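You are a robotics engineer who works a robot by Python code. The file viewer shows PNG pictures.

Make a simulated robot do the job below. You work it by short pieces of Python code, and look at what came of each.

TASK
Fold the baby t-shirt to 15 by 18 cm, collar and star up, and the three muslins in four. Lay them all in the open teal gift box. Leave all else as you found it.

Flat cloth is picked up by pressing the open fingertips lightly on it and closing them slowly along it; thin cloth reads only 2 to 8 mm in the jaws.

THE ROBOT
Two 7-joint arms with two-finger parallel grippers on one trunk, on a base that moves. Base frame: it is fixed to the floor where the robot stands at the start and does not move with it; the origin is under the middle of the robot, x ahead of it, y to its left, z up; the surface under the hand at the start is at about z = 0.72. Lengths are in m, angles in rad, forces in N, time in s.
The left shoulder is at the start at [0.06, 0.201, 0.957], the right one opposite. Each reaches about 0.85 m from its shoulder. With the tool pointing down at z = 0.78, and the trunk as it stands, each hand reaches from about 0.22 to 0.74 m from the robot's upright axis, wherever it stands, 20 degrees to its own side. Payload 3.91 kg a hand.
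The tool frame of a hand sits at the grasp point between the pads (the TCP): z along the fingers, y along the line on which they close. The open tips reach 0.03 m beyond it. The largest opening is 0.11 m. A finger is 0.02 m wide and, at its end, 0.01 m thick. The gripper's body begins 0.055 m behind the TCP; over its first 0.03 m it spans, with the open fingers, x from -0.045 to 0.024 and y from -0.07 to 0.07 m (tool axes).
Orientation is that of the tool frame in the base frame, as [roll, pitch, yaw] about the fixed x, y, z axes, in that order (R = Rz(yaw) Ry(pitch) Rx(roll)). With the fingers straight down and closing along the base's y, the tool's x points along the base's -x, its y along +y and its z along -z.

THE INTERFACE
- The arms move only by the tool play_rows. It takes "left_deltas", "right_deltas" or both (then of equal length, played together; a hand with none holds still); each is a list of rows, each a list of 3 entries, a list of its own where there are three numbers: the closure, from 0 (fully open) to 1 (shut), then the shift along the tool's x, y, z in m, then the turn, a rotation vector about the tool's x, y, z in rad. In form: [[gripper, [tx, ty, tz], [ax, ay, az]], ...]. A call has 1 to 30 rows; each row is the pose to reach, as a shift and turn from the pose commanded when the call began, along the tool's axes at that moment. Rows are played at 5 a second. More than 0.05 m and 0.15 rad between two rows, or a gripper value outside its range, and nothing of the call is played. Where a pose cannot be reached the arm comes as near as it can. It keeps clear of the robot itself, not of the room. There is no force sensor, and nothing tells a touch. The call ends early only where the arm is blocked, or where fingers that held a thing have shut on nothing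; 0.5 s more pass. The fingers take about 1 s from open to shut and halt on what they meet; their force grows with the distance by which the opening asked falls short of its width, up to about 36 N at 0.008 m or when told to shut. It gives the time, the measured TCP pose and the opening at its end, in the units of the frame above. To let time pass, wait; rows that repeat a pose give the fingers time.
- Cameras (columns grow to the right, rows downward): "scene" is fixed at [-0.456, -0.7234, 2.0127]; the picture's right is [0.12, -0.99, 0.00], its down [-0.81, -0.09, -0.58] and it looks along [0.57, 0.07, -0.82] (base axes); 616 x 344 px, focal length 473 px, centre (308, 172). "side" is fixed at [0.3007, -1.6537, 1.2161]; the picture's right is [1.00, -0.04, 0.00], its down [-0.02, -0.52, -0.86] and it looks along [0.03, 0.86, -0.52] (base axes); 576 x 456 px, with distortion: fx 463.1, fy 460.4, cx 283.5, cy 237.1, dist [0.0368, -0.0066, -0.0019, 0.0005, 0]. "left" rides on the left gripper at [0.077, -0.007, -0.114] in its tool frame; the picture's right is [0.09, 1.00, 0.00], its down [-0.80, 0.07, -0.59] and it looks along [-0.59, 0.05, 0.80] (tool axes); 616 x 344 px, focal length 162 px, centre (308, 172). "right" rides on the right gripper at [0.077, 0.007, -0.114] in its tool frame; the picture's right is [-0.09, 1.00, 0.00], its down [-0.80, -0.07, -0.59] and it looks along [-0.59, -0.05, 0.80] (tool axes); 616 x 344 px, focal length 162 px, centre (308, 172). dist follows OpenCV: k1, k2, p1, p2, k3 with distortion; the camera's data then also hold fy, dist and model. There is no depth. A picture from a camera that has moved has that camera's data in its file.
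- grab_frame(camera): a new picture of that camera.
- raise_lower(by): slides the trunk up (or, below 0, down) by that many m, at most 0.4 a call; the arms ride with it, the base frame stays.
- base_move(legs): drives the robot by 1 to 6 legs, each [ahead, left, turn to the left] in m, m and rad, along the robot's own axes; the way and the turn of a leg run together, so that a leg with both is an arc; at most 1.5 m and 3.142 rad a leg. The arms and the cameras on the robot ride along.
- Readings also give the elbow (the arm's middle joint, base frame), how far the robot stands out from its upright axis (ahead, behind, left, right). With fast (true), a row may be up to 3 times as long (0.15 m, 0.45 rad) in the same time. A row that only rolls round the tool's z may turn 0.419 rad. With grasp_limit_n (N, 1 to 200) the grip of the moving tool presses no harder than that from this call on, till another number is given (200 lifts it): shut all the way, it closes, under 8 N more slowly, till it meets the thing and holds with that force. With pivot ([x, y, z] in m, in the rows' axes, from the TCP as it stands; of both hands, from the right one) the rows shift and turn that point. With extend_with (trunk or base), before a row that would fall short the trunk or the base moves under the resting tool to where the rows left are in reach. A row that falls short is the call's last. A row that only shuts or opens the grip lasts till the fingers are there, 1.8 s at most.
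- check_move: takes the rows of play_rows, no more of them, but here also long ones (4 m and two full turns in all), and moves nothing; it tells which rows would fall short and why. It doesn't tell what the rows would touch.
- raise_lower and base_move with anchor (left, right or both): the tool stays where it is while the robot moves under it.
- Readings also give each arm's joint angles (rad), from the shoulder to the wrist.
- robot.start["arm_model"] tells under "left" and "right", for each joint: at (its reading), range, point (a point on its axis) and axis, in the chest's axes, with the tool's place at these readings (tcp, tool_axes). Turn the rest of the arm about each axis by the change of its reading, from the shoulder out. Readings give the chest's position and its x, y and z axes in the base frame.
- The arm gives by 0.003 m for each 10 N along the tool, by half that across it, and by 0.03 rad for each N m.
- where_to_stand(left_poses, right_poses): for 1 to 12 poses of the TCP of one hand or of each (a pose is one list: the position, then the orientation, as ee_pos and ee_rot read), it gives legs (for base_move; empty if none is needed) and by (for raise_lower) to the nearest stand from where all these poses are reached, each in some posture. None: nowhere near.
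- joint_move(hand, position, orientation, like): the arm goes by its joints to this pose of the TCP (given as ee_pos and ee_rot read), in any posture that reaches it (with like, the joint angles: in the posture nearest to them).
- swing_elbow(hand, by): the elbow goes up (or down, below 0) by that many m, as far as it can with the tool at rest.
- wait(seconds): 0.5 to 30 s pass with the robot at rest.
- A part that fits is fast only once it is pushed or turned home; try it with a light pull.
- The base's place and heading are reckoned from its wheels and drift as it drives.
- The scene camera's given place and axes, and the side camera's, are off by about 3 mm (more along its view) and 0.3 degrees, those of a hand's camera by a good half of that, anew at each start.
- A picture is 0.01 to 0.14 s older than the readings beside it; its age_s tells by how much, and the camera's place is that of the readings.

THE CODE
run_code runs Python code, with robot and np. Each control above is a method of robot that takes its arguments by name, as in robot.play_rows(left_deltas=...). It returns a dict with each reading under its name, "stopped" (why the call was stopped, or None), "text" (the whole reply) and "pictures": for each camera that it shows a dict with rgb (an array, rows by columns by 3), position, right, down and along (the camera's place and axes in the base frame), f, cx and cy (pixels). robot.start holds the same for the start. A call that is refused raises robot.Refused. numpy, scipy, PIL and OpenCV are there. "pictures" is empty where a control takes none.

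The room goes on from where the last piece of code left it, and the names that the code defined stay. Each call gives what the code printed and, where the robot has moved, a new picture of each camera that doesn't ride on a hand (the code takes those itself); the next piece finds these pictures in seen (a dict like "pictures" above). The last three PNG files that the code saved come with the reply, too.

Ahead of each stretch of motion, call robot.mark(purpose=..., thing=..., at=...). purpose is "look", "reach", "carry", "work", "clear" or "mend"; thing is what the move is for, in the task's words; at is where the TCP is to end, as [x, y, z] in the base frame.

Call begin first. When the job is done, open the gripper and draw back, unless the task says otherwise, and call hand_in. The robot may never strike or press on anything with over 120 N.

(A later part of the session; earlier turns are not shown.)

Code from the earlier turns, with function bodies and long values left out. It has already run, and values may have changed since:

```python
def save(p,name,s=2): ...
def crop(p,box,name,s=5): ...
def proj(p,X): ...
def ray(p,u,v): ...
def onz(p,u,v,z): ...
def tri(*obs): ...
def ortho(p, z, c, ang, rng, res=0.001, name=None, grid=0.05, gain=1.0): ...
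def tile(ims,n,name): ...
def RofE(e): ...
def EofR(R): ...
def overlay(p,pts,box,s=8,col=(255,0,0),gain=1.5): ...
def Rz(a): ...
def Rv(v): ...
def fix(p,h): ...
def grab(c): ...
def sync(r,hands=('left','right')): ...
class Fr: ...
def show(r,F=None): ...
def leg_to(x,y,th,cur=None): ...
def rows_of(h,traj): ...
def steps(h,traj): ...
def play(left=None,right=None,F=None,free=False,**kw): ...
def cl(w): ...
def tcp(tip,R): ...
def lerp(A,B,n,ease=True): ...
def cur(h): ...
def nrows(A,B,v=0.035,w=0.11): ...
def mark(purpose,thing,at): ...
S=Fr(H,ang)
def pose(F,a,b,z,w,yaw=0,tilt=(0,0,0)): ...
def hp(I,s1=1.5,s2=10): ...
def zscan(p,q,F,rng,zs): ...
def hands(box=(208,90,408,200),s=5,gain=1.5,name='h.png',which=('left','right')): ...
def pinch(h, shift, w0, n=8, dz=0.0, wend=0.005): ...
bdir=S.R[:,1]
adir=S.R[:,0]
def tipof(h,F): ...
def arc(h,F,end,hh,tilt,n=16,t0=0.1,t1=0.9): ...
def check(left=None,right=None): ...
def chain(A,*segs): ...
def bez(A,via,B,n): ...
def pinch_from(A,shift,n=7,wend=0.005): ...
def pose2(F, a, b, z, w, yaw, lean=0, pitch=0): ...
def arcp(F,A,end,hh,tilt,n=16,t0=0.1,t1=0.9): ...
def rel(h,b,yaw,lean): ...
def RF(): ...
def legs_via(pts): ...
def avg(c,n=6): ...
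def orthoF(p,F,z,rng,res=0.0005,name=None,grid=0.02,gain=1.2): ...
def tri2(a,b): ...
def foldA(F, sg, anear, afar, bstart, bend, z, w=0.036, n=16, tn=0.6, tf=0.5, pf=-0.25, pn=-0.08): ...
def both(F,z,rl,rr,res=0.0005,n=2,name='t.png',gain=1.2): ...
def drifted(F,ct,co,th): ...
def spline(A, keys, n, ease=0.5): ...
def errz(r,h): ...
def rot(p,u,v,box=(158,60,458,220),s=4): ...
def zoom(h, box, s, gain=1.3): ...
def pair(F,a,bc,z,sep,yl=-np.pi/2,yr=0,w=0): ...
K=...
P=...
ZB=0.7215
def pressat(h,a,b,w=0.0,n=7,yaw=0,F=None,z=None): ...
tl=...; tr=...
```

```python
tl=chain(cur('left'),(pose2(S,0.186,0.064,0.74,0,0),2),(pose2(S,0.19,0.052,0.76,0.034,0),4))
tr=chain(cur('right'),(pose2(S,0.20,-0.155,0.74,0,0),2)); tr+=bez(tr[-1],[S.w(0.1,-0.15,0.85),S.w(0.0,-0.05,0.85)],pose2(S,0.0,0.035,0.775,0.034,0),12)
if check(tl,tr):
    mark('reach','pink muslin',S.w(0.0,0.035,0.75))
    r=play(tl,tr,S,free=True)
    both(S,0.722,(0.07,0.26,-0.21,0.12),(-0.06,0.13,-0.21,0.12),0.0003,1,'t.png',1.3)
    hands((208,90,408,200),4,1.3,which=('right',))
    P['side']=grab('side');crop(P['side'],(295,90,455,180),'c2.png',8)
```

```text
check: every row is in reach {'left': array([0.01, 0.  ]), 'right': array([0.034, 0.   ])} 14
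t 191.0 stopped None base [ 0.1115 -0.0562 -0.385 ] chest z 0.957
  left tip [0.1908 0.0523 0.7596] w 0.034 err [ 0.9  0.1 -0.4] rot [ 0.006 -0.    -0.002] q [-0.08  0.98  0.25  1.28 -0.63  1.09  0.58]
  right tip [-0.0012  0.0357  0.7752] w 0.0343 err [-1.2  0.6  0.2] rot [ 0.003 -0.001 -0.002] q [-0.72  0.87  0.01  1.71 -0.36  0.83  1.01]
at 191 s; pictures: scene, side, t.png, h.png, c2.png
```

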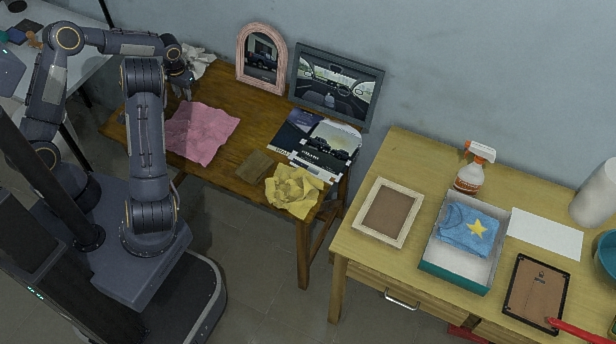

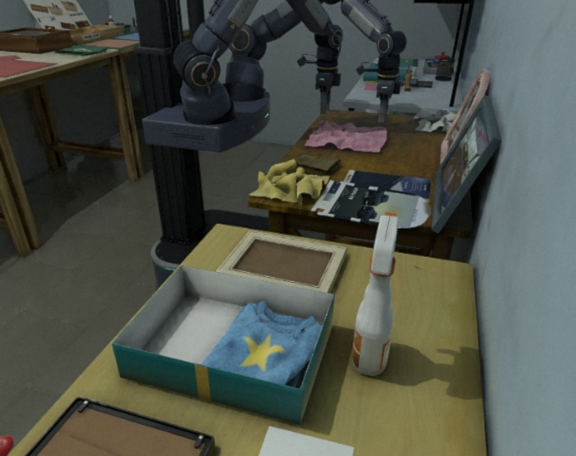

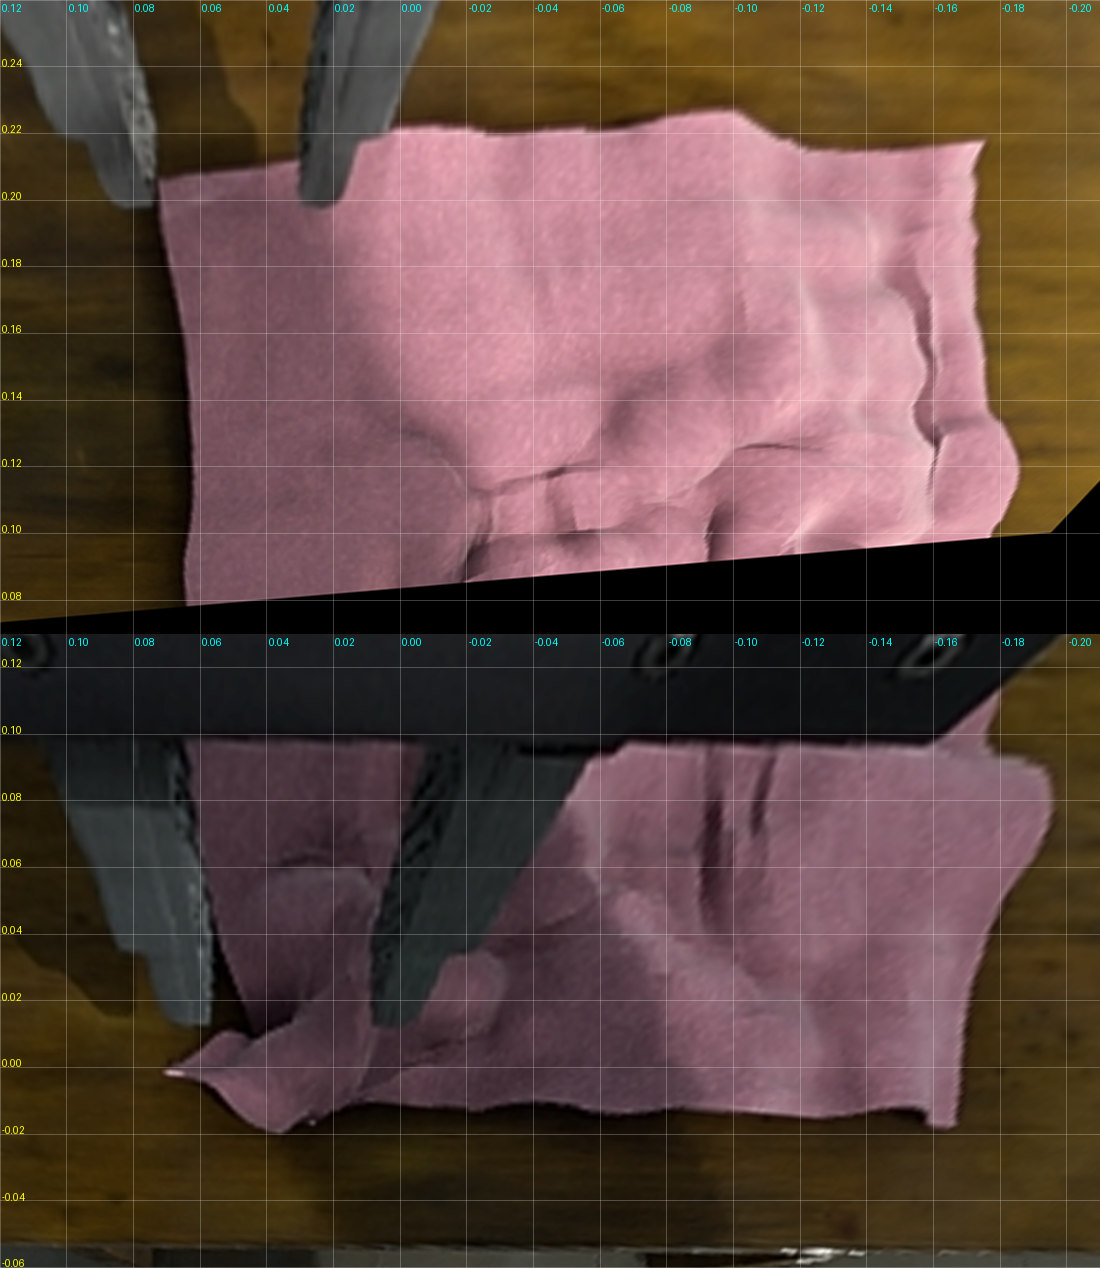

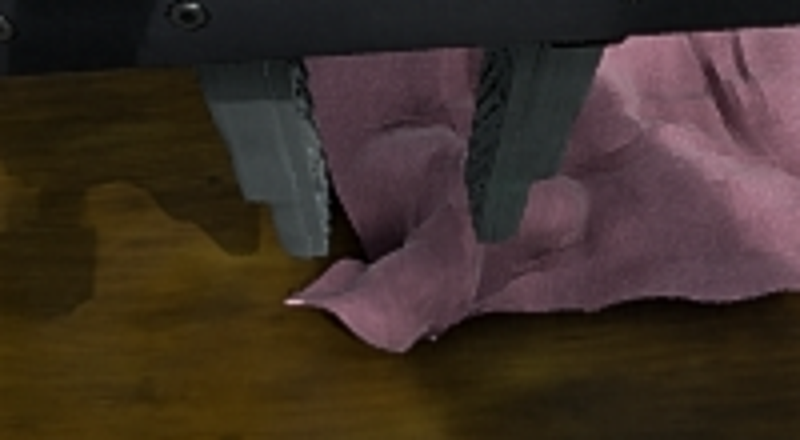

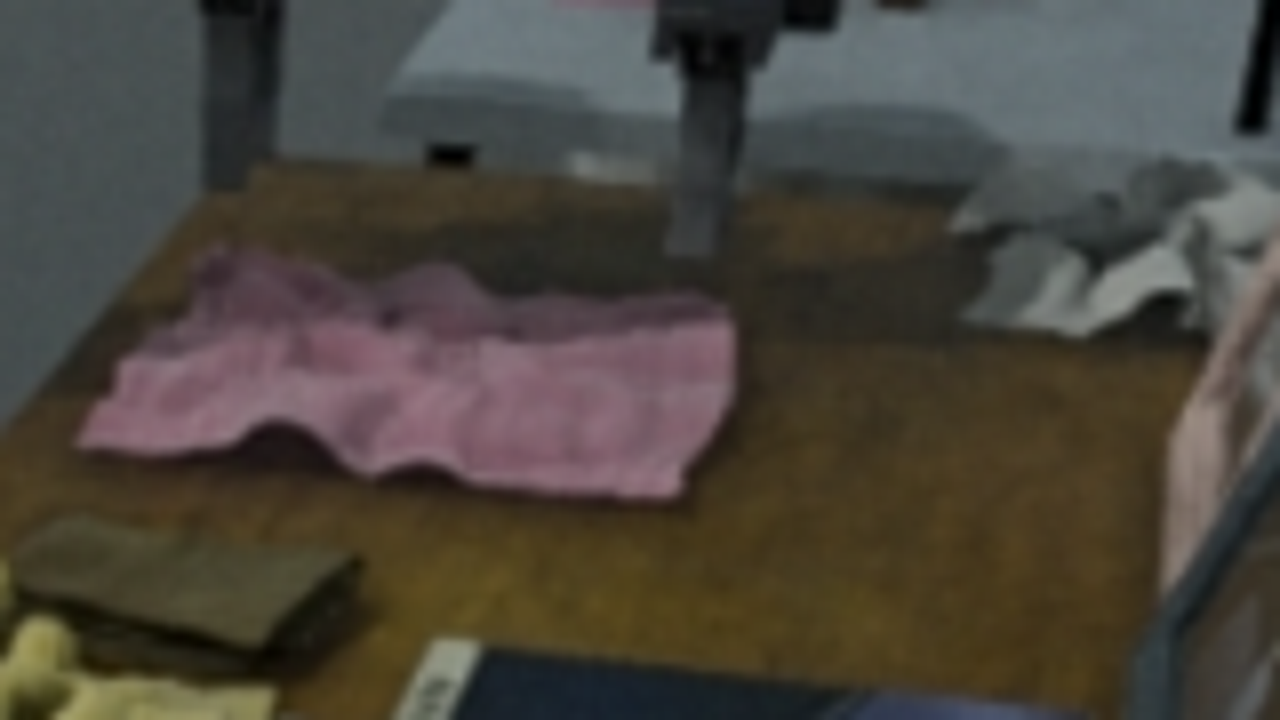

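```python
zp=ZB-0.0022
tl=chain(cur('left'),(pose2(S,0.193,0.048,0.74,0.034,0),3),(pose2(S,0.193,0.048,zp,0.034,0),3))
tr=chain(cur('right'),(pose2(S,-0.004,0.043,0.755,0.0,0),3),(pose2(S,-0.008,0.043,zp,0.0,0),3))
tl+=[tl[-1]]+lerp(tl[-1],pose2(S,0.210,0.048,zp,0.034,0),6); tr+=[tr[-1]]+lerp(tr[-1],pose2(S,-0.020,0.050,zp,0.0,0.35),6)
tr+=chain(tr[-1],(pose2(S,-0.020,0.050,0.735,0.0,0.3),2),(pose2(S,-0.016,0.046,0.742,0.034,0),3,False))
if check(tl,tr):
    mark('work','pink muslin',S.w(-0.016,0.046,0.752))
    r=play(tl,tr,S); sync(r,['right'])
    both(S,0.722,(0.09,0.26,-0.21,0.12),(-0.06,0.10,-0.21,0.12),0.0003,1,'t.png',1.3)
    P['side']=grab('side');crop(P['side'],(295,90,455,180),'c2.png',8)
```

```text
check: every row is in reach {'left': array([0.009, 0.003]), 'right': array([0.015, 0.1  ])} 18
t 195.5 stopped None base [ 0.1115 -0.0562 -0.385 ] chest z 0.957
  left tip [0.2096 0.048  0.7213] w 0.034 err [-0.5  0.1  2. ] rot [-0.004 -0.001 -0.002] q [-0.07  1.08  0.23  1.19 -0.64  1.05  0.56]
  right tip [-0.0149  0.0453  0.7414] w 0.034 err [ 1.2 -0.6 -0.6] rot [-0.004  0.004  0.009] q [-0.76  0.95 -0.01  1.73 -0.37  0.75  1.04]
at 196 s; pictures: scene, side, t.png, c2.png
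```

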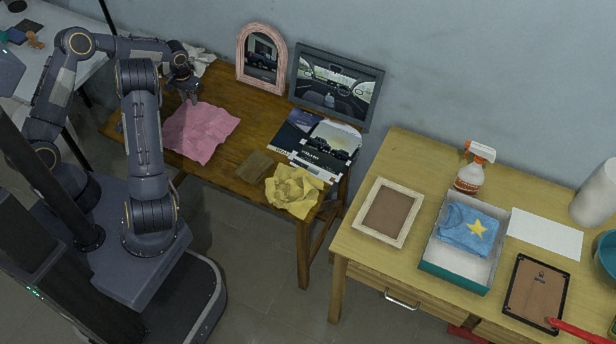

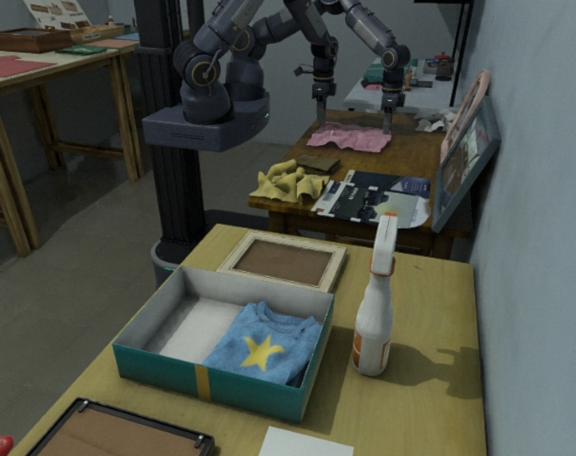

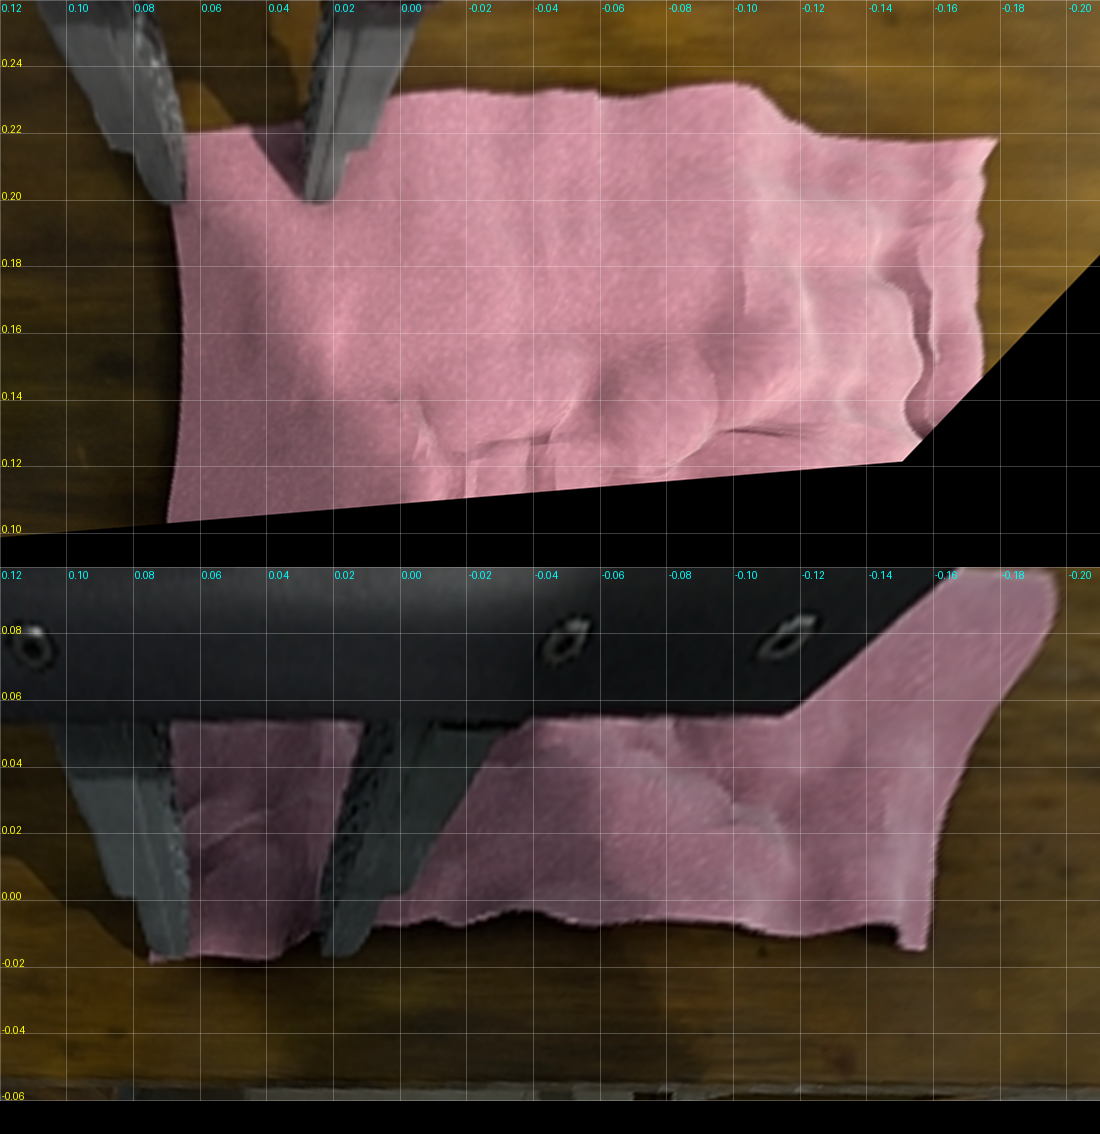

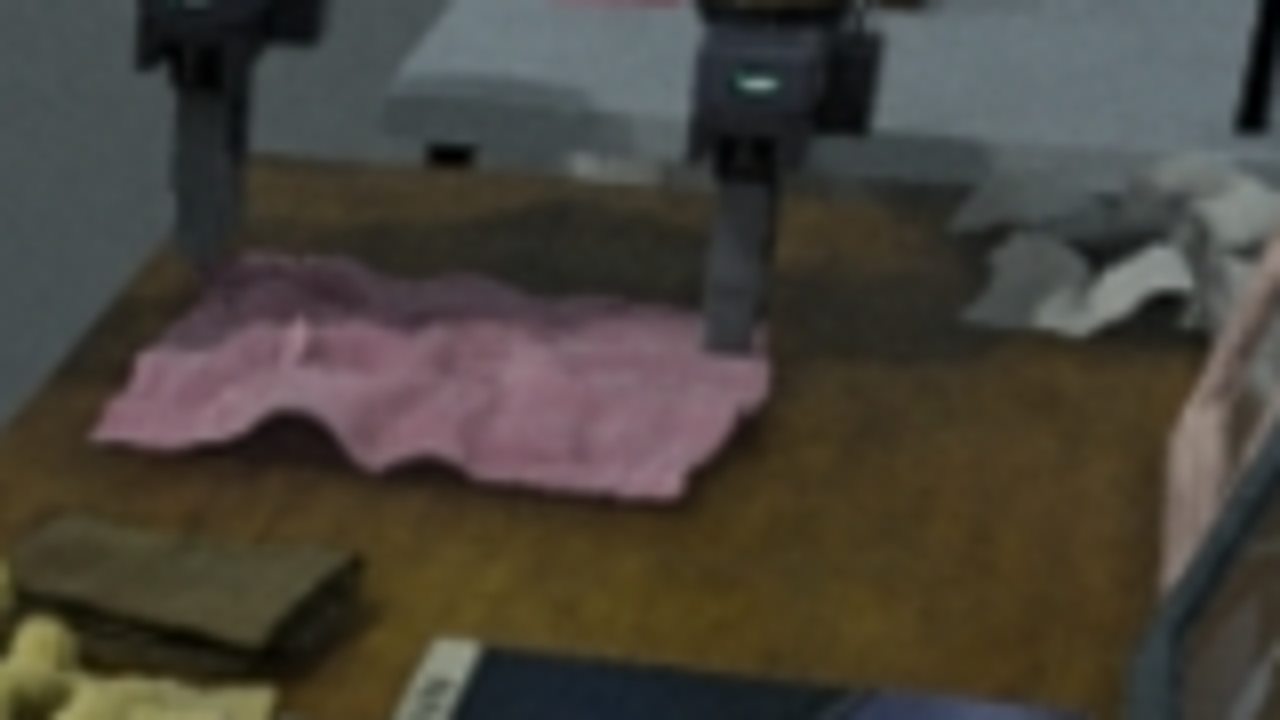

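```python
gR=pose2(S,-0.006,0.050,zp,0.034,0)
tr=lerp(cur('right'),gR,3)+pinch_from(gR,-bdir*0.3,8); tl=[cur('left')]*3+pinch_from(cur('left'),-bdir*0.3,8)
r=play(tl,tr,S)
hands(s=4,gain=1.3)
def sweepA(A,F,sg,a,b,z,pitch,tilt,L=0.05,w=0.024):
    # after a sideways fold that ended at b: open, come upright, stroke on by L, rise
    return chain(A,(pose2(F,a,b+sg*0.001,z+0.006,0.014,0,sg*tilt*0.8,pitch),2,False),(pose2(F,a,b-sg*0.002,z+0.003,w,0,sg*tilt*0.45,pitch),2,False),
        (pose2(F,a,b-sg*L*0.5,z,w,0,sg*0.06,pitch*0.6),3,False),(pose2(F,a,b-sg*L,z,w,0,0,pitch*0.4),3,False),(pose2(F,a,b-sg*(L+0.005),z+0.05,0.034,0,0,pitch*0.3),3))
al=arcp(S,cur('left'),(0.207,-0.133,0.737),0.072,(0.45,-0.25,0),18); ar=arcp(S,cur('right'),(-0.005,-0.114,0.737),0.066,(0.55,-0.05,0),18)
check(al+sweepA(al[-1],S,1,0.207,-0.133,0.728,-0.25,0.45),ar+sweepA(ar[-1],S,1,-0.005,-0.114,0.728,-0.05,0.55))
```

```text
t 204.8 stopped None base [ 0.1115 -0.0562 -0.385 ] chest z 0.957
  left tip [0.2103 0.0439 0.7213] w 0.002 err [0.2 0.4 2. ] rot [-0.005 -0.003  0.004] q [-0.08  1.09  0.22  1.18 -0.64  1.04  0.57]
  right tip [-0.0059  0.0466  0.7215] w 0.002 err [-0.1  0.8  2.2] rot [ 0.001 -0.006 -0.002] q [-0.74  1.   -0.03  1.71 -0.38  0.7   1.04]
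check: every row is in reach {'left': array([0.021, 0.079]), 'right': array([0.021, 0.096])} 31
at 205 s; pictures: scene, side, h.png
```

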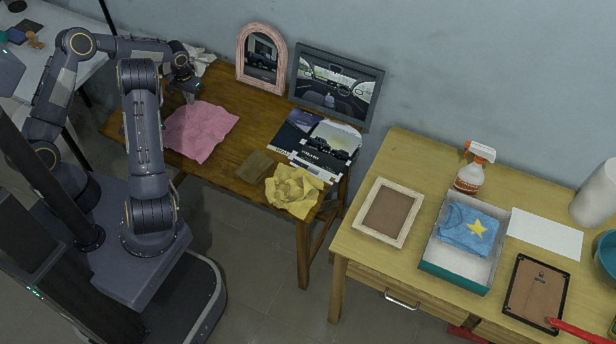

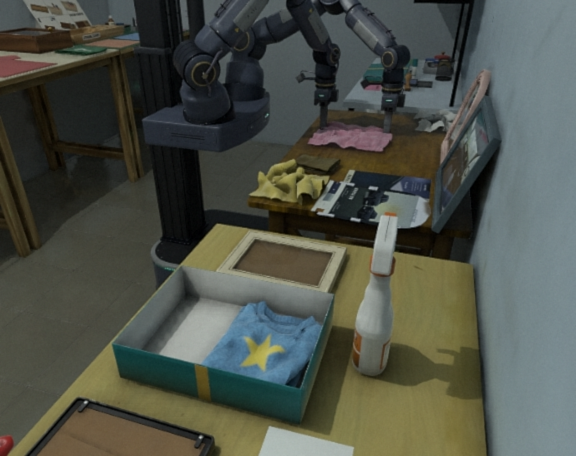

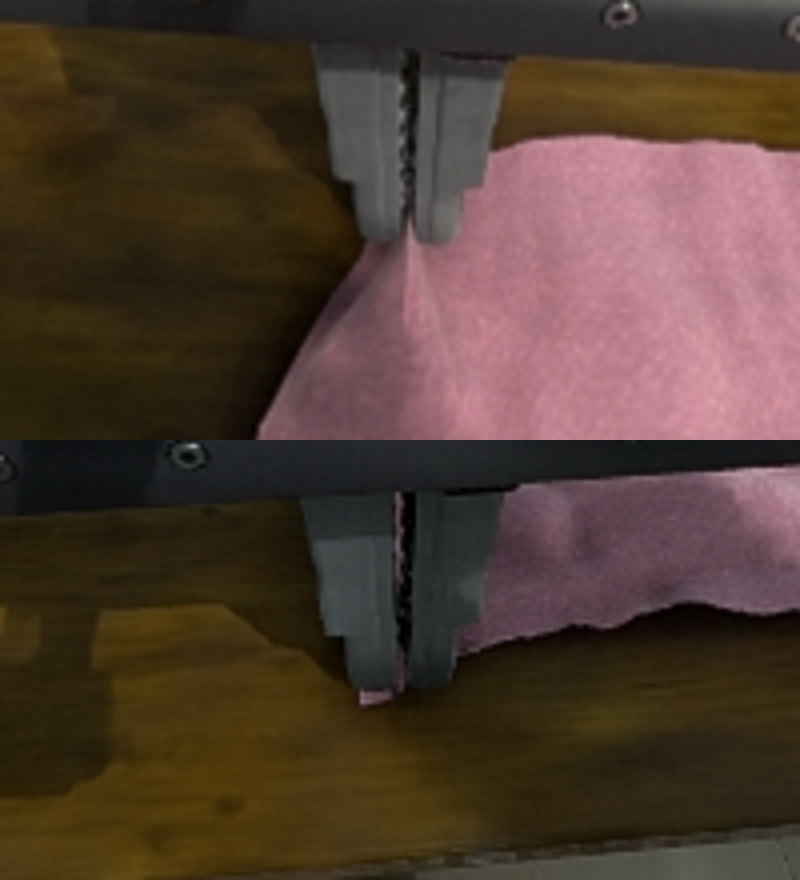

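```python
al=arcp(S,cur('left'),(0.208,-0.127,0.739),0.075,(0.45,-0.25,0),18); ar=arcp(S,cur('right'),(-0.005,-0.108,0.739),0.07,(0.55,-0.05,0),18)
if check(al,ar):
    mark('work','pink muslin',al[-1][0])
    r=play(al,ar,S,free=True)
    both(S,0.722,(0.09,0.26,-0.24,0.0),(-0.06,0.11,-0.24,0.0),0.0003,2,'t.png',1.3)
    hands((158,60,458,220),3,1.3)
    P['side']=grab('side');crop(P['side'],(295,90,455,180),'c2.png',8)
```

```text
check: every row is in reach {'left': array([0.018, 0.044]), 'right': array([0.017, 0.047])} 18
t 208.9 stopped None base [ 0.1115 -0.0562 -0.385 ] chest z 0.957
  left tip [ 0.2087 -0.128   0.74  ] w 0.002 err [ 0.7 -0.8  1.1] rot [-0.008  0.001  0.005] q [-0.63  1.46  0.04  0.72 -0.84  1.38  0.96]
  right tip [-0.006  -0.1098  0.7382] w 0.002 err [-1.2 -1.9 -0.8] rot [ 0.002 -0.005 -0.002] q [ 0.31  0.67  0.39  2.18 -0.12  0.28  0.1 ]
at 209 s; pictures: scene, side, t.png, h.png, c2.png
```

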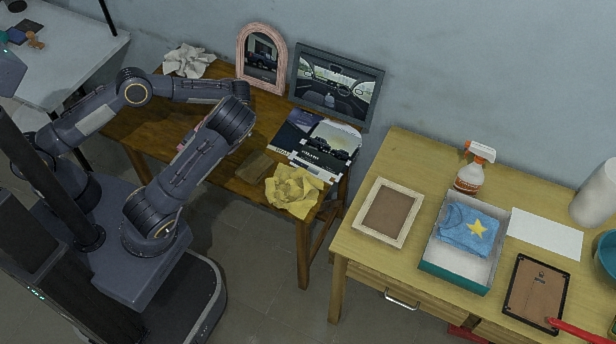

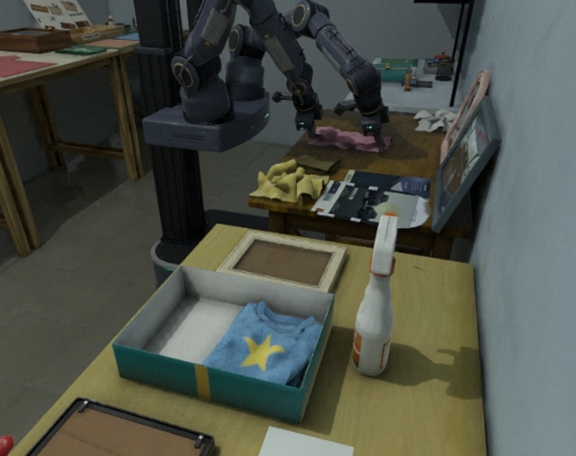

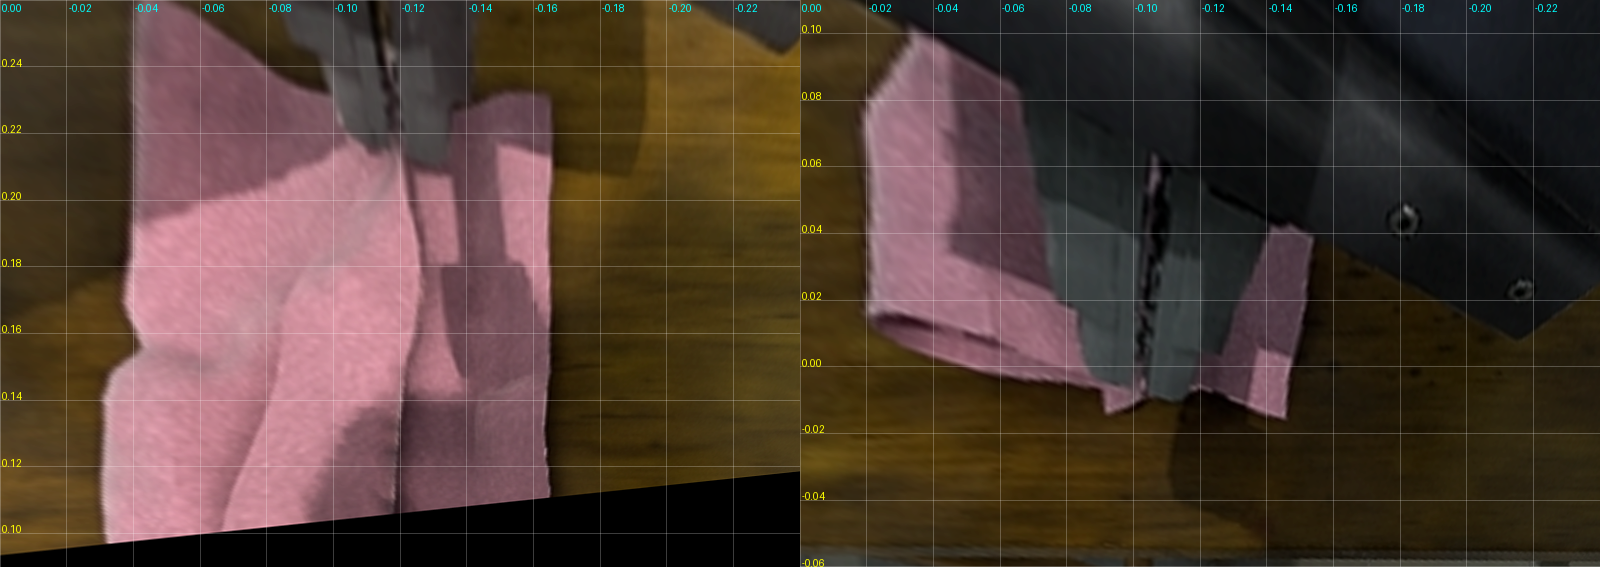

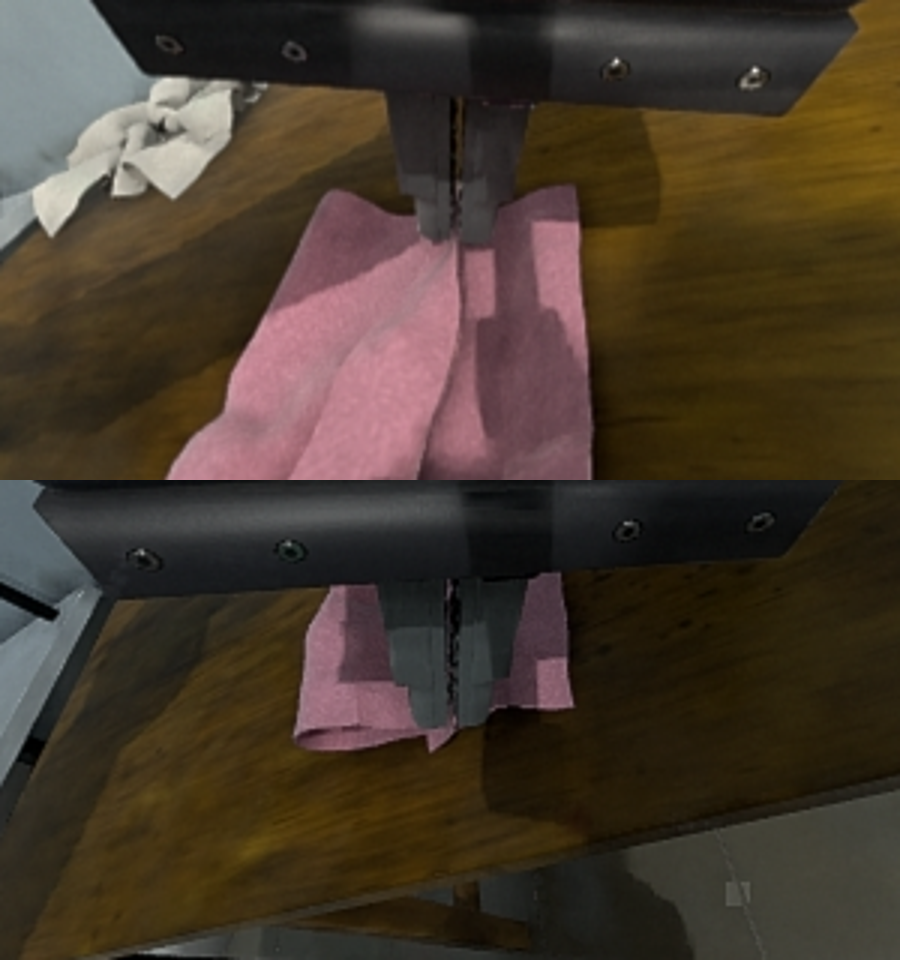

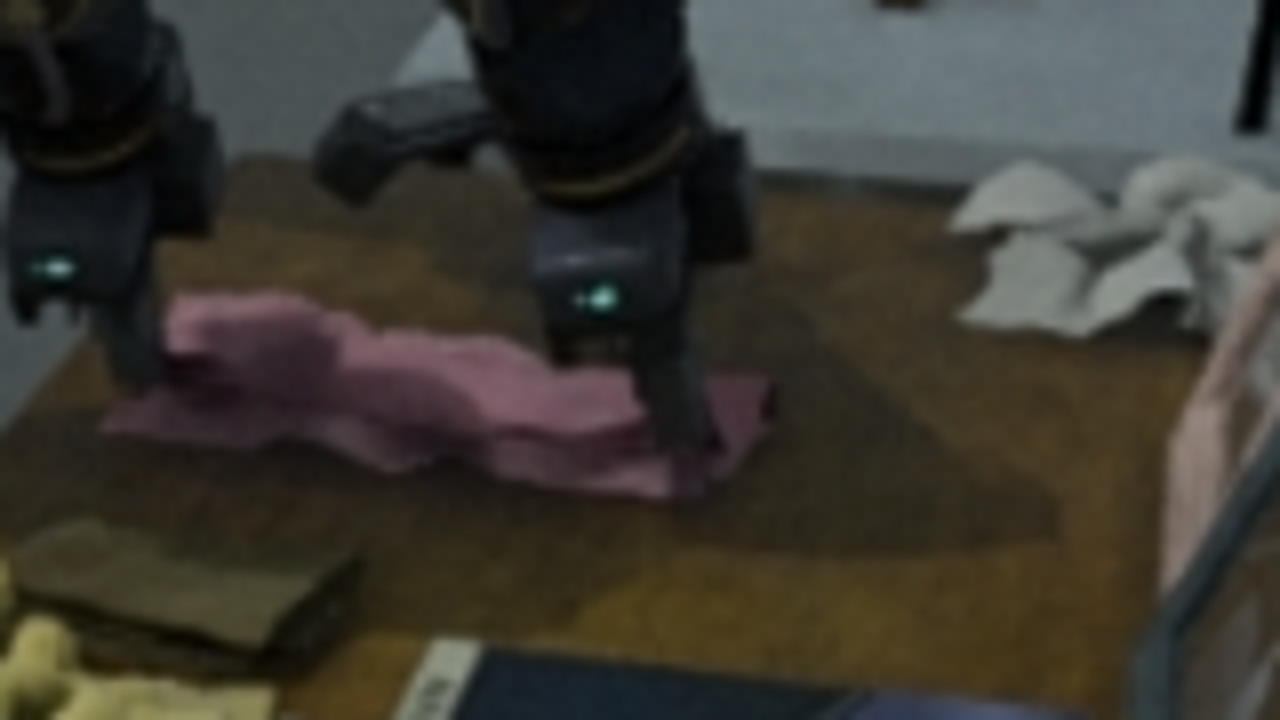

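```python
tl=sweepA(cur('left'),S,1,0.208,-0.127,0.7285,-0.25,0.45,L=0.056); tr=sweepA(cur('right'),S,1,-0.004,-0.108,0.7275,-0.05,0.55,L=0.056)
if check(tl,tr):
    mark('clear','pink muslin',tl[-1][0])
    r=play(tl,tr,S,free=True)
    both(S,0.724,(0.08,0.26,-0.24,0.0),(-0.06,0.12,-0.24,0.0),0.0003,2,'t.png',1.3)
    P['side']=grab('side');crop(P['side'],(295,90,455,180),'c2.png',8)
```

```text
check: every row is in reach {'left': array([0.021, 0.079]), 'right': array([0.021, 0.096])} 13
t 213.0 stopped None base [ 0.1115 -0.0562 -0.385 ] chest z 0.958
  left tip [ 0.2073 -0.1877  0.7777] w 0.0338 err [-0.9  0.  -0.8] rot [ 0.006 -0.008 -0.002] q [-0.5   1.38  0.29  0.65 -0.65  1.33  0.8 ]
  right tip [-0.0039 -0.1665  0.7781] w 0.0345 err [0.2 2.6 0.6] rot [-0.002  0.004 -0.003] q [-0.5   0.53 -0.25  2.09 -0.37  0.66  0.58]
at 213 s; pictures: scene, side, t.png, c2.png
```

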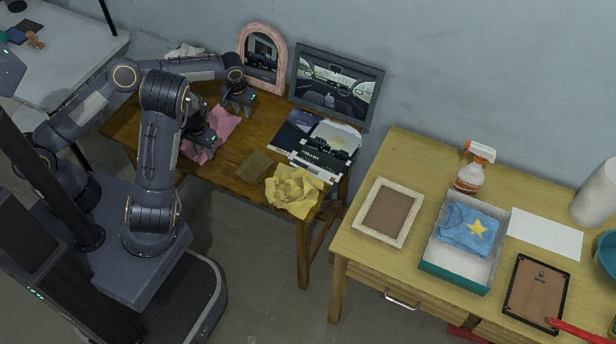

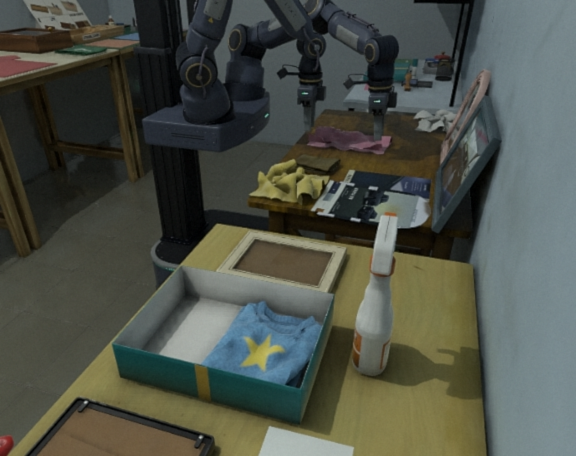

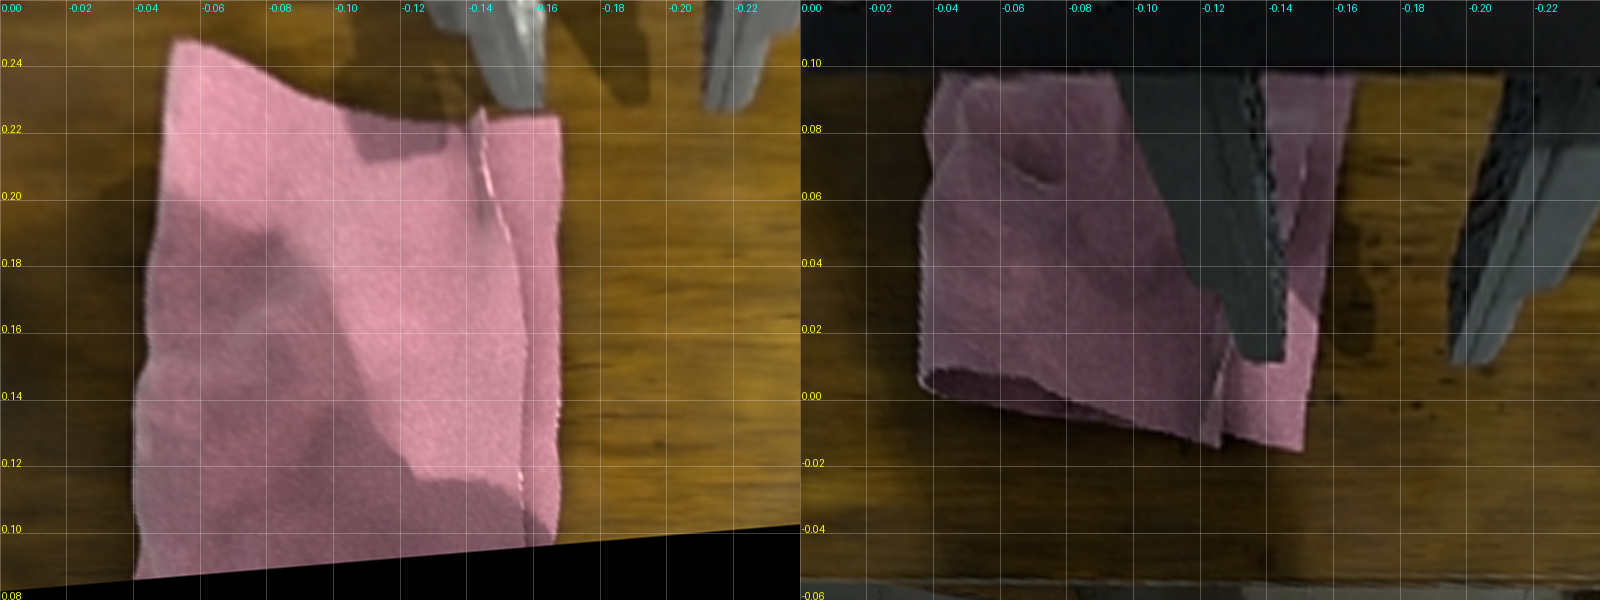

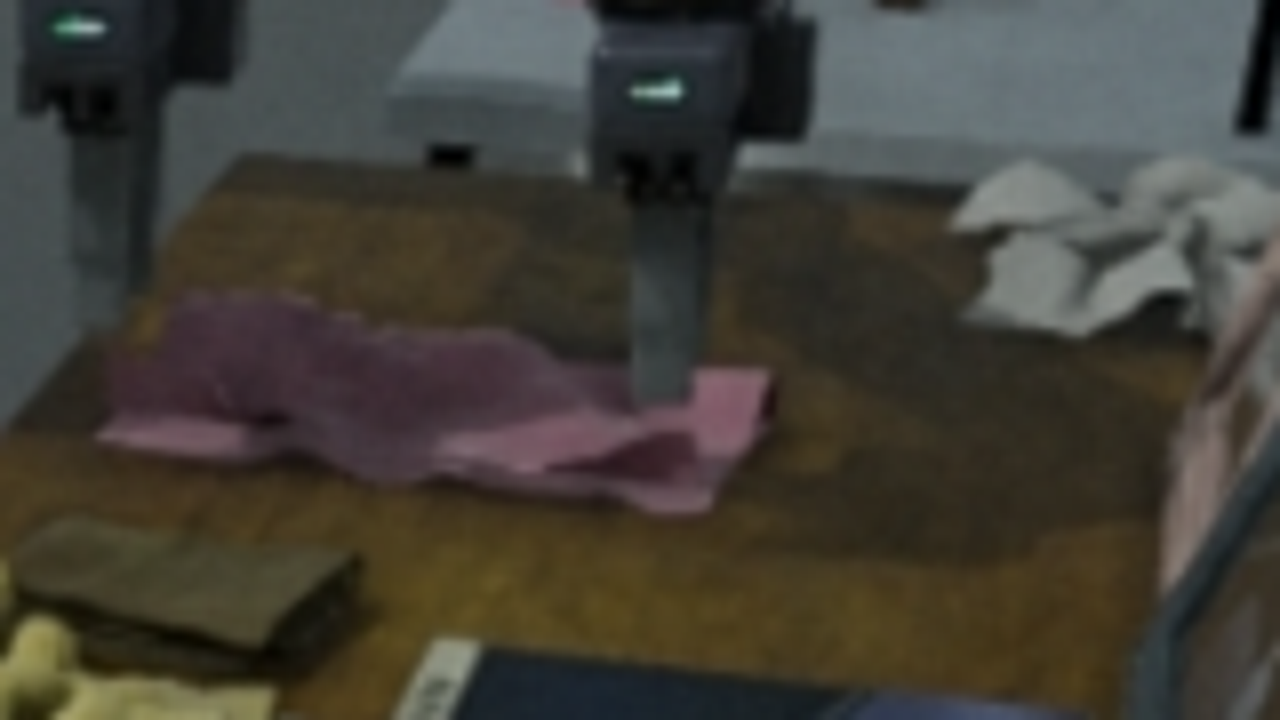

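```python
ys=-np.pi/2-0.09
tr=chain(cur('right'),(pose2(S,-0.002,-0.10,0.755,0.0,0),4),(pose2(S,-0.002,-0.105,0.727,0.0,0),2),(pose2(S,-0.003,-0.134,0.7255,0.0,0),3),(pose2(S,-0.003,-0.134,0.7200,0.0,0),2))
tr+=[tr[-1]]*3; tr+=bez(tr[-1],[S.w(-0.003,-0.134,0.83)],pose2(S,-0.02,-0.29,0.87,0.034,0),8)
g=pose2(S,0.200,-0.110,0.755,0.034,ys)
tl=bez(cur('left'),[S.w(0.21,-0.13,0.82)],g,15)
if check(tl,tr):
    mark('work','pink muslin',S.w(0.2,-0.11,0.752))
    r=play(tl,tr,S,free=True)
    both(S,0.724,(-0.06,0.28,-0.22,0.0),(-0.06,0.28,-0.22,0.0),0.0004,2,'t.png',1.3)
    P['side']=grab('side');crop(P['side'],(295,90,455,180),'c2.png',8)
```

```text
check: every row is in reach {'left': array([0.007, 0.142]), 'right': array([0.039, 0.004])} 22
t 218.0 stopped None base [ 0.1115 -0.0562 -0.385 ] chest z 0.957
  left tip [ 0.1998 -0.1101  0.7547] w 0.0338 err [-0.1  0.1 -0.3] rot [-0.005  0.006 -0.   ] q [-0.25  1.29  0.52  0.91 -0.84  1.3  -0.84]
  right tip [-0.0196 -0.2912  0.869 ] w 0.034 err [ 0.3 -1.4 -1. ] rot [ 0.004 -0.004 -0.   ] q [-0.31  0.14 -0.31  2.05 -0.37  0.99  0.21]
at 218 s; pictures: scene, side, t.png, c2.png
```

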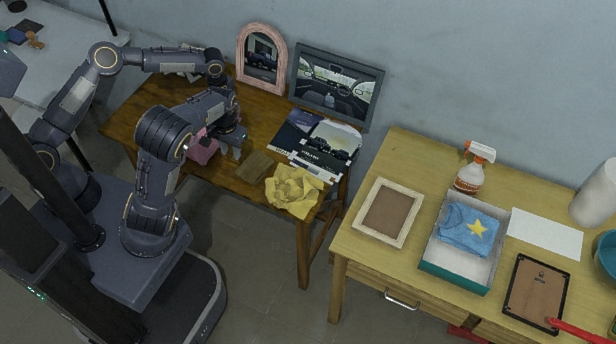

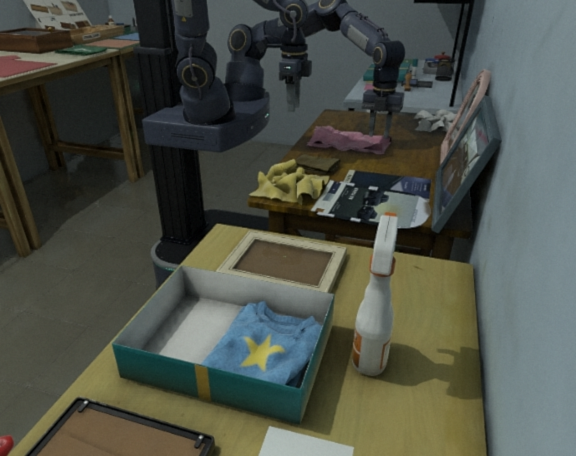

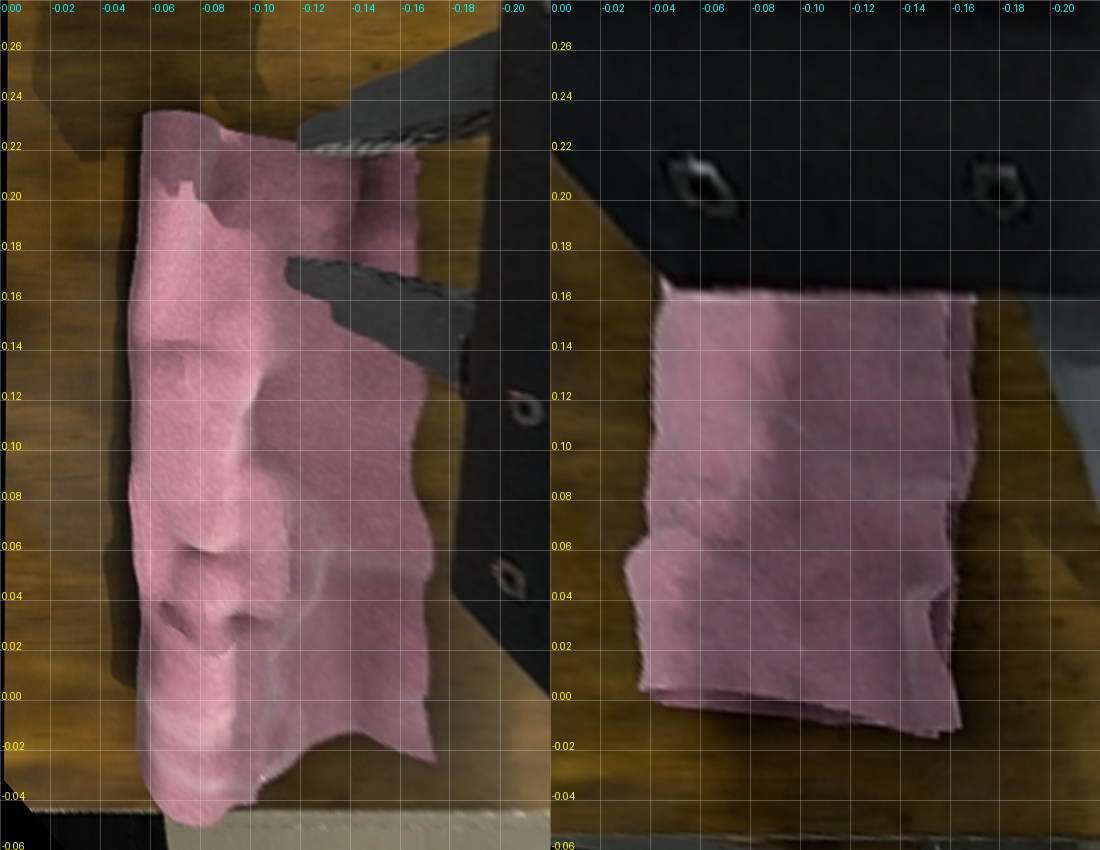

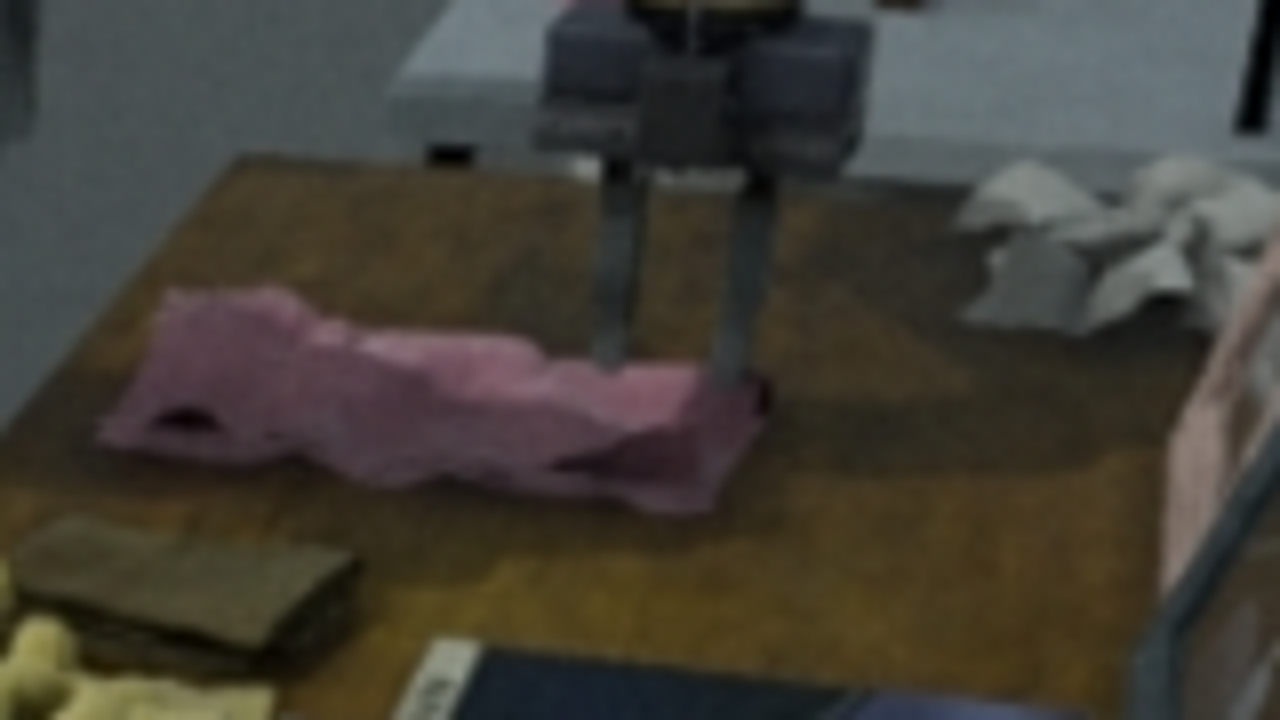

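```python
z2=0.7225-0.0022
tl=chain(cur('left'),(pose2(S,0.198,-0.112,0.728,0.034,ys),3),(pose2(S,0.195,-0.151,0.7258,0.034,ys),4),(pose2(S,0.195,-0.151,z2,0.034,ys),2))
tl+=[tl[-1]]*3
g=pose2(S,0.199,-0.116,z2,0.034,ys)
tl+=chain(tl[-1],(pose2(S,0.196,-0.149,0.738,0.034,ys),2),(pose2(S,0.199,-0.117,0.74,0.034,ys),2,False),(g,3))
if check(tl):
    r=play(tl,None,S)
    P['left']=grab('left'); o=orthoF(P['left'],S,0.723,(0.12,0.26,-0.2,0.0),0.0003,None,0.02,1.3)
    r=play(pinch_from(g,-adir*0.3,8),None,S)
    P['left']=grab('left'); tile([o,orthoF(P['left'],S,0.723,(0.12,0.26,-0.2,0.0),0.0003,None,0.02,1.3)],2,'t.png')
    P['right']=grab('right'); orthoF(P['right'],S,0.724,(-0.06,0.2,-0.22,0.0),0.0004,'c1.png',0.02,1.3)
```

```text
check: every row is in reach {'left': array([0.016, 0.003])} 19
t 222.1 stopped None base [ 0.1115 -0.0562 -0.385 ] chest z 0.958
  left tip [ 0.1991 -0.1164  0.7219] w 0.0338 err [ 0.1 -0.6  1.6] rot [ 0.005 -0.002 -0.   ] q [-0.25  1.35  0.51  0.9  -0.88  1.26 -0.82]
  right tip [-0.0208 -0.2907  0.8695] w 0.034 err [-1.2  0.5  0.5] rot [-0.002  0.001 -0.   ] q [-0.31  0.14 -0.31  2.06 -0.37  0.98  0.22]
t 226.3 stopped None base [ 0.1115 -0.0562 -0.385 ] chest z 0.958
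  left tip [ 0.1959 -0.1161  0.7218] w 0.0018 err [ 1.1 -0.2  1.5] rot [ 0.003 -0.005  0.005] q [-0.25  1.34  0.51  0.92 -0.88  1.25 -0.8 ]
  right tip [-0.0206 -0.2907  0.8692] w 0.034 err [-1.   0.6  0.2] rot [-0.002  0.001 -0.   ] q [-0.31  0.14 -0.31  2.06 -0.37  0.98  0.22]
at 226 s; pictures: scene, side, t.png, c1.png
```

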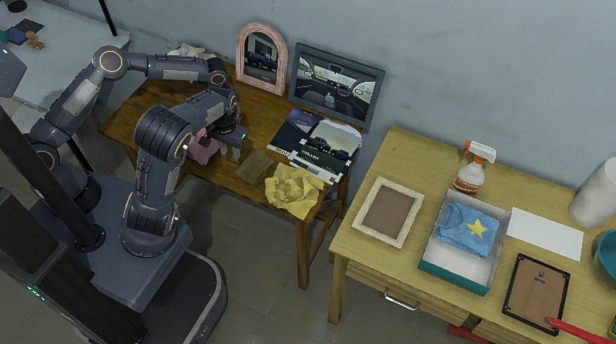

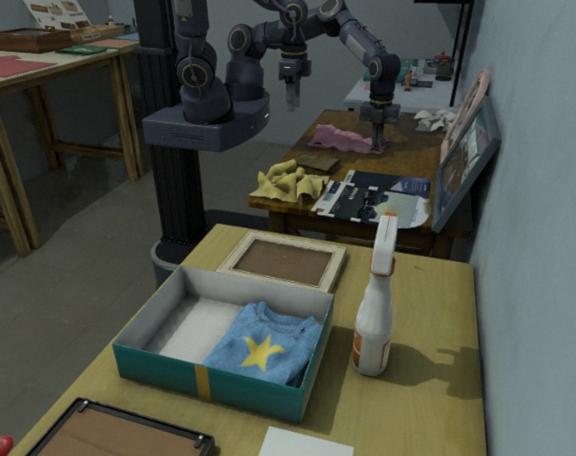

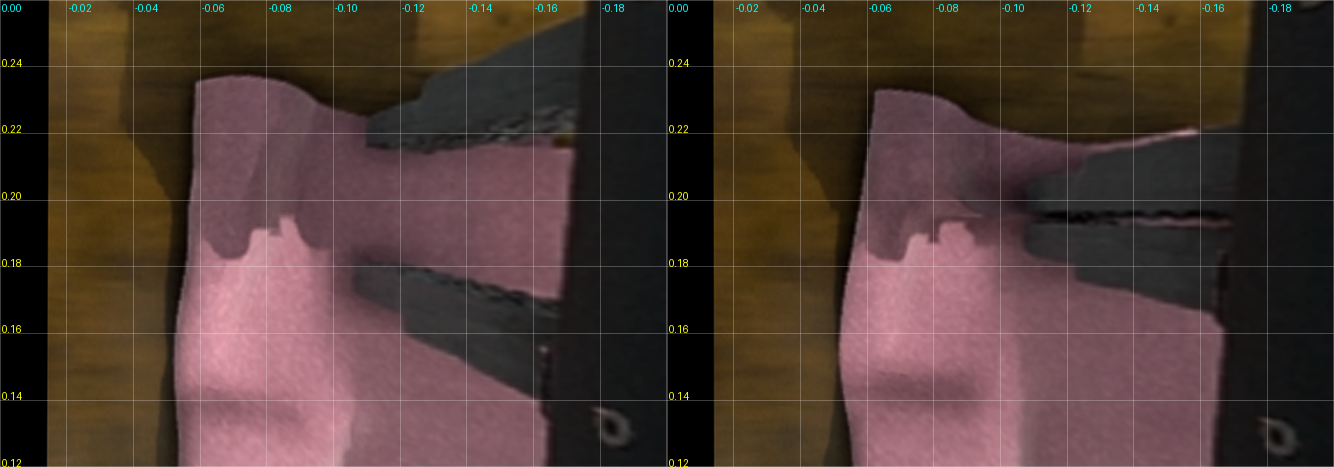

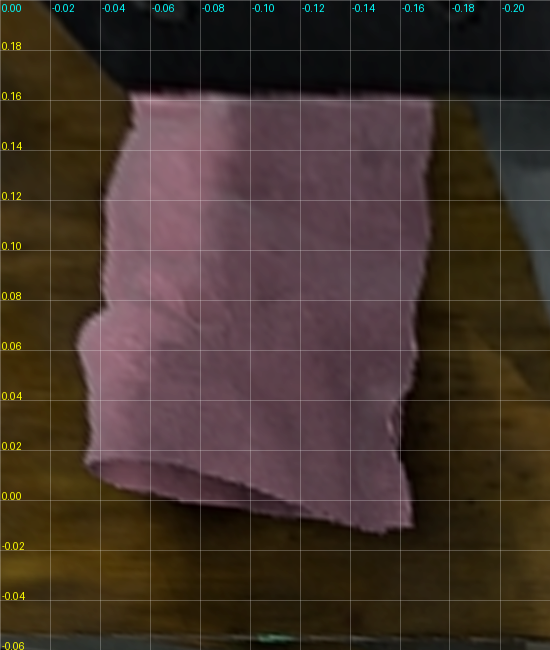

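```python
mark('mend','pink muslin',S.w(0.197,-0.116,0.752))
tl=chain(cur('left'),(pose2(S,0.195,-0.116,0.730,0.0,ys),1),(pose2(S,0.196,-0.116,0.733,0.038,ys),3,False))
r=play(tl,None,S); sync(r,['left'])
P['left']=avg('left',3); orthoF(P['left'],S,0.722,(0.14,0.26,-0.2,-0.02),0.0002,'t.png',0.01,1.4)
P['side']=grab('side');crop(P['side'],(345,115,415,165),'c2.png',14)
```

```text
t 227.4 stopped None base [ 0.1115 -0.0562 -0.385 ] chest z 0.958
  left tip [ 0.1958 -0.116   0.7332] w 0.038 err [-0.2 -0.2  0.2] rot [ 0.006 -0.003 -0.002] q [-0.26  1.33  0.51  0.92 -0.87  1.27 -0.82]
  right tip [-0.0206 -0.2907  0.8693] w 0.034 err [-1.   0.6  0.3] rot [-0.002  0.001 -0.   ] q [-0.31  0.14 -0.31  2.06 -0.37  0.98  0.22]
at 227 s; pictures: scene, side, t.png, c2.png
```

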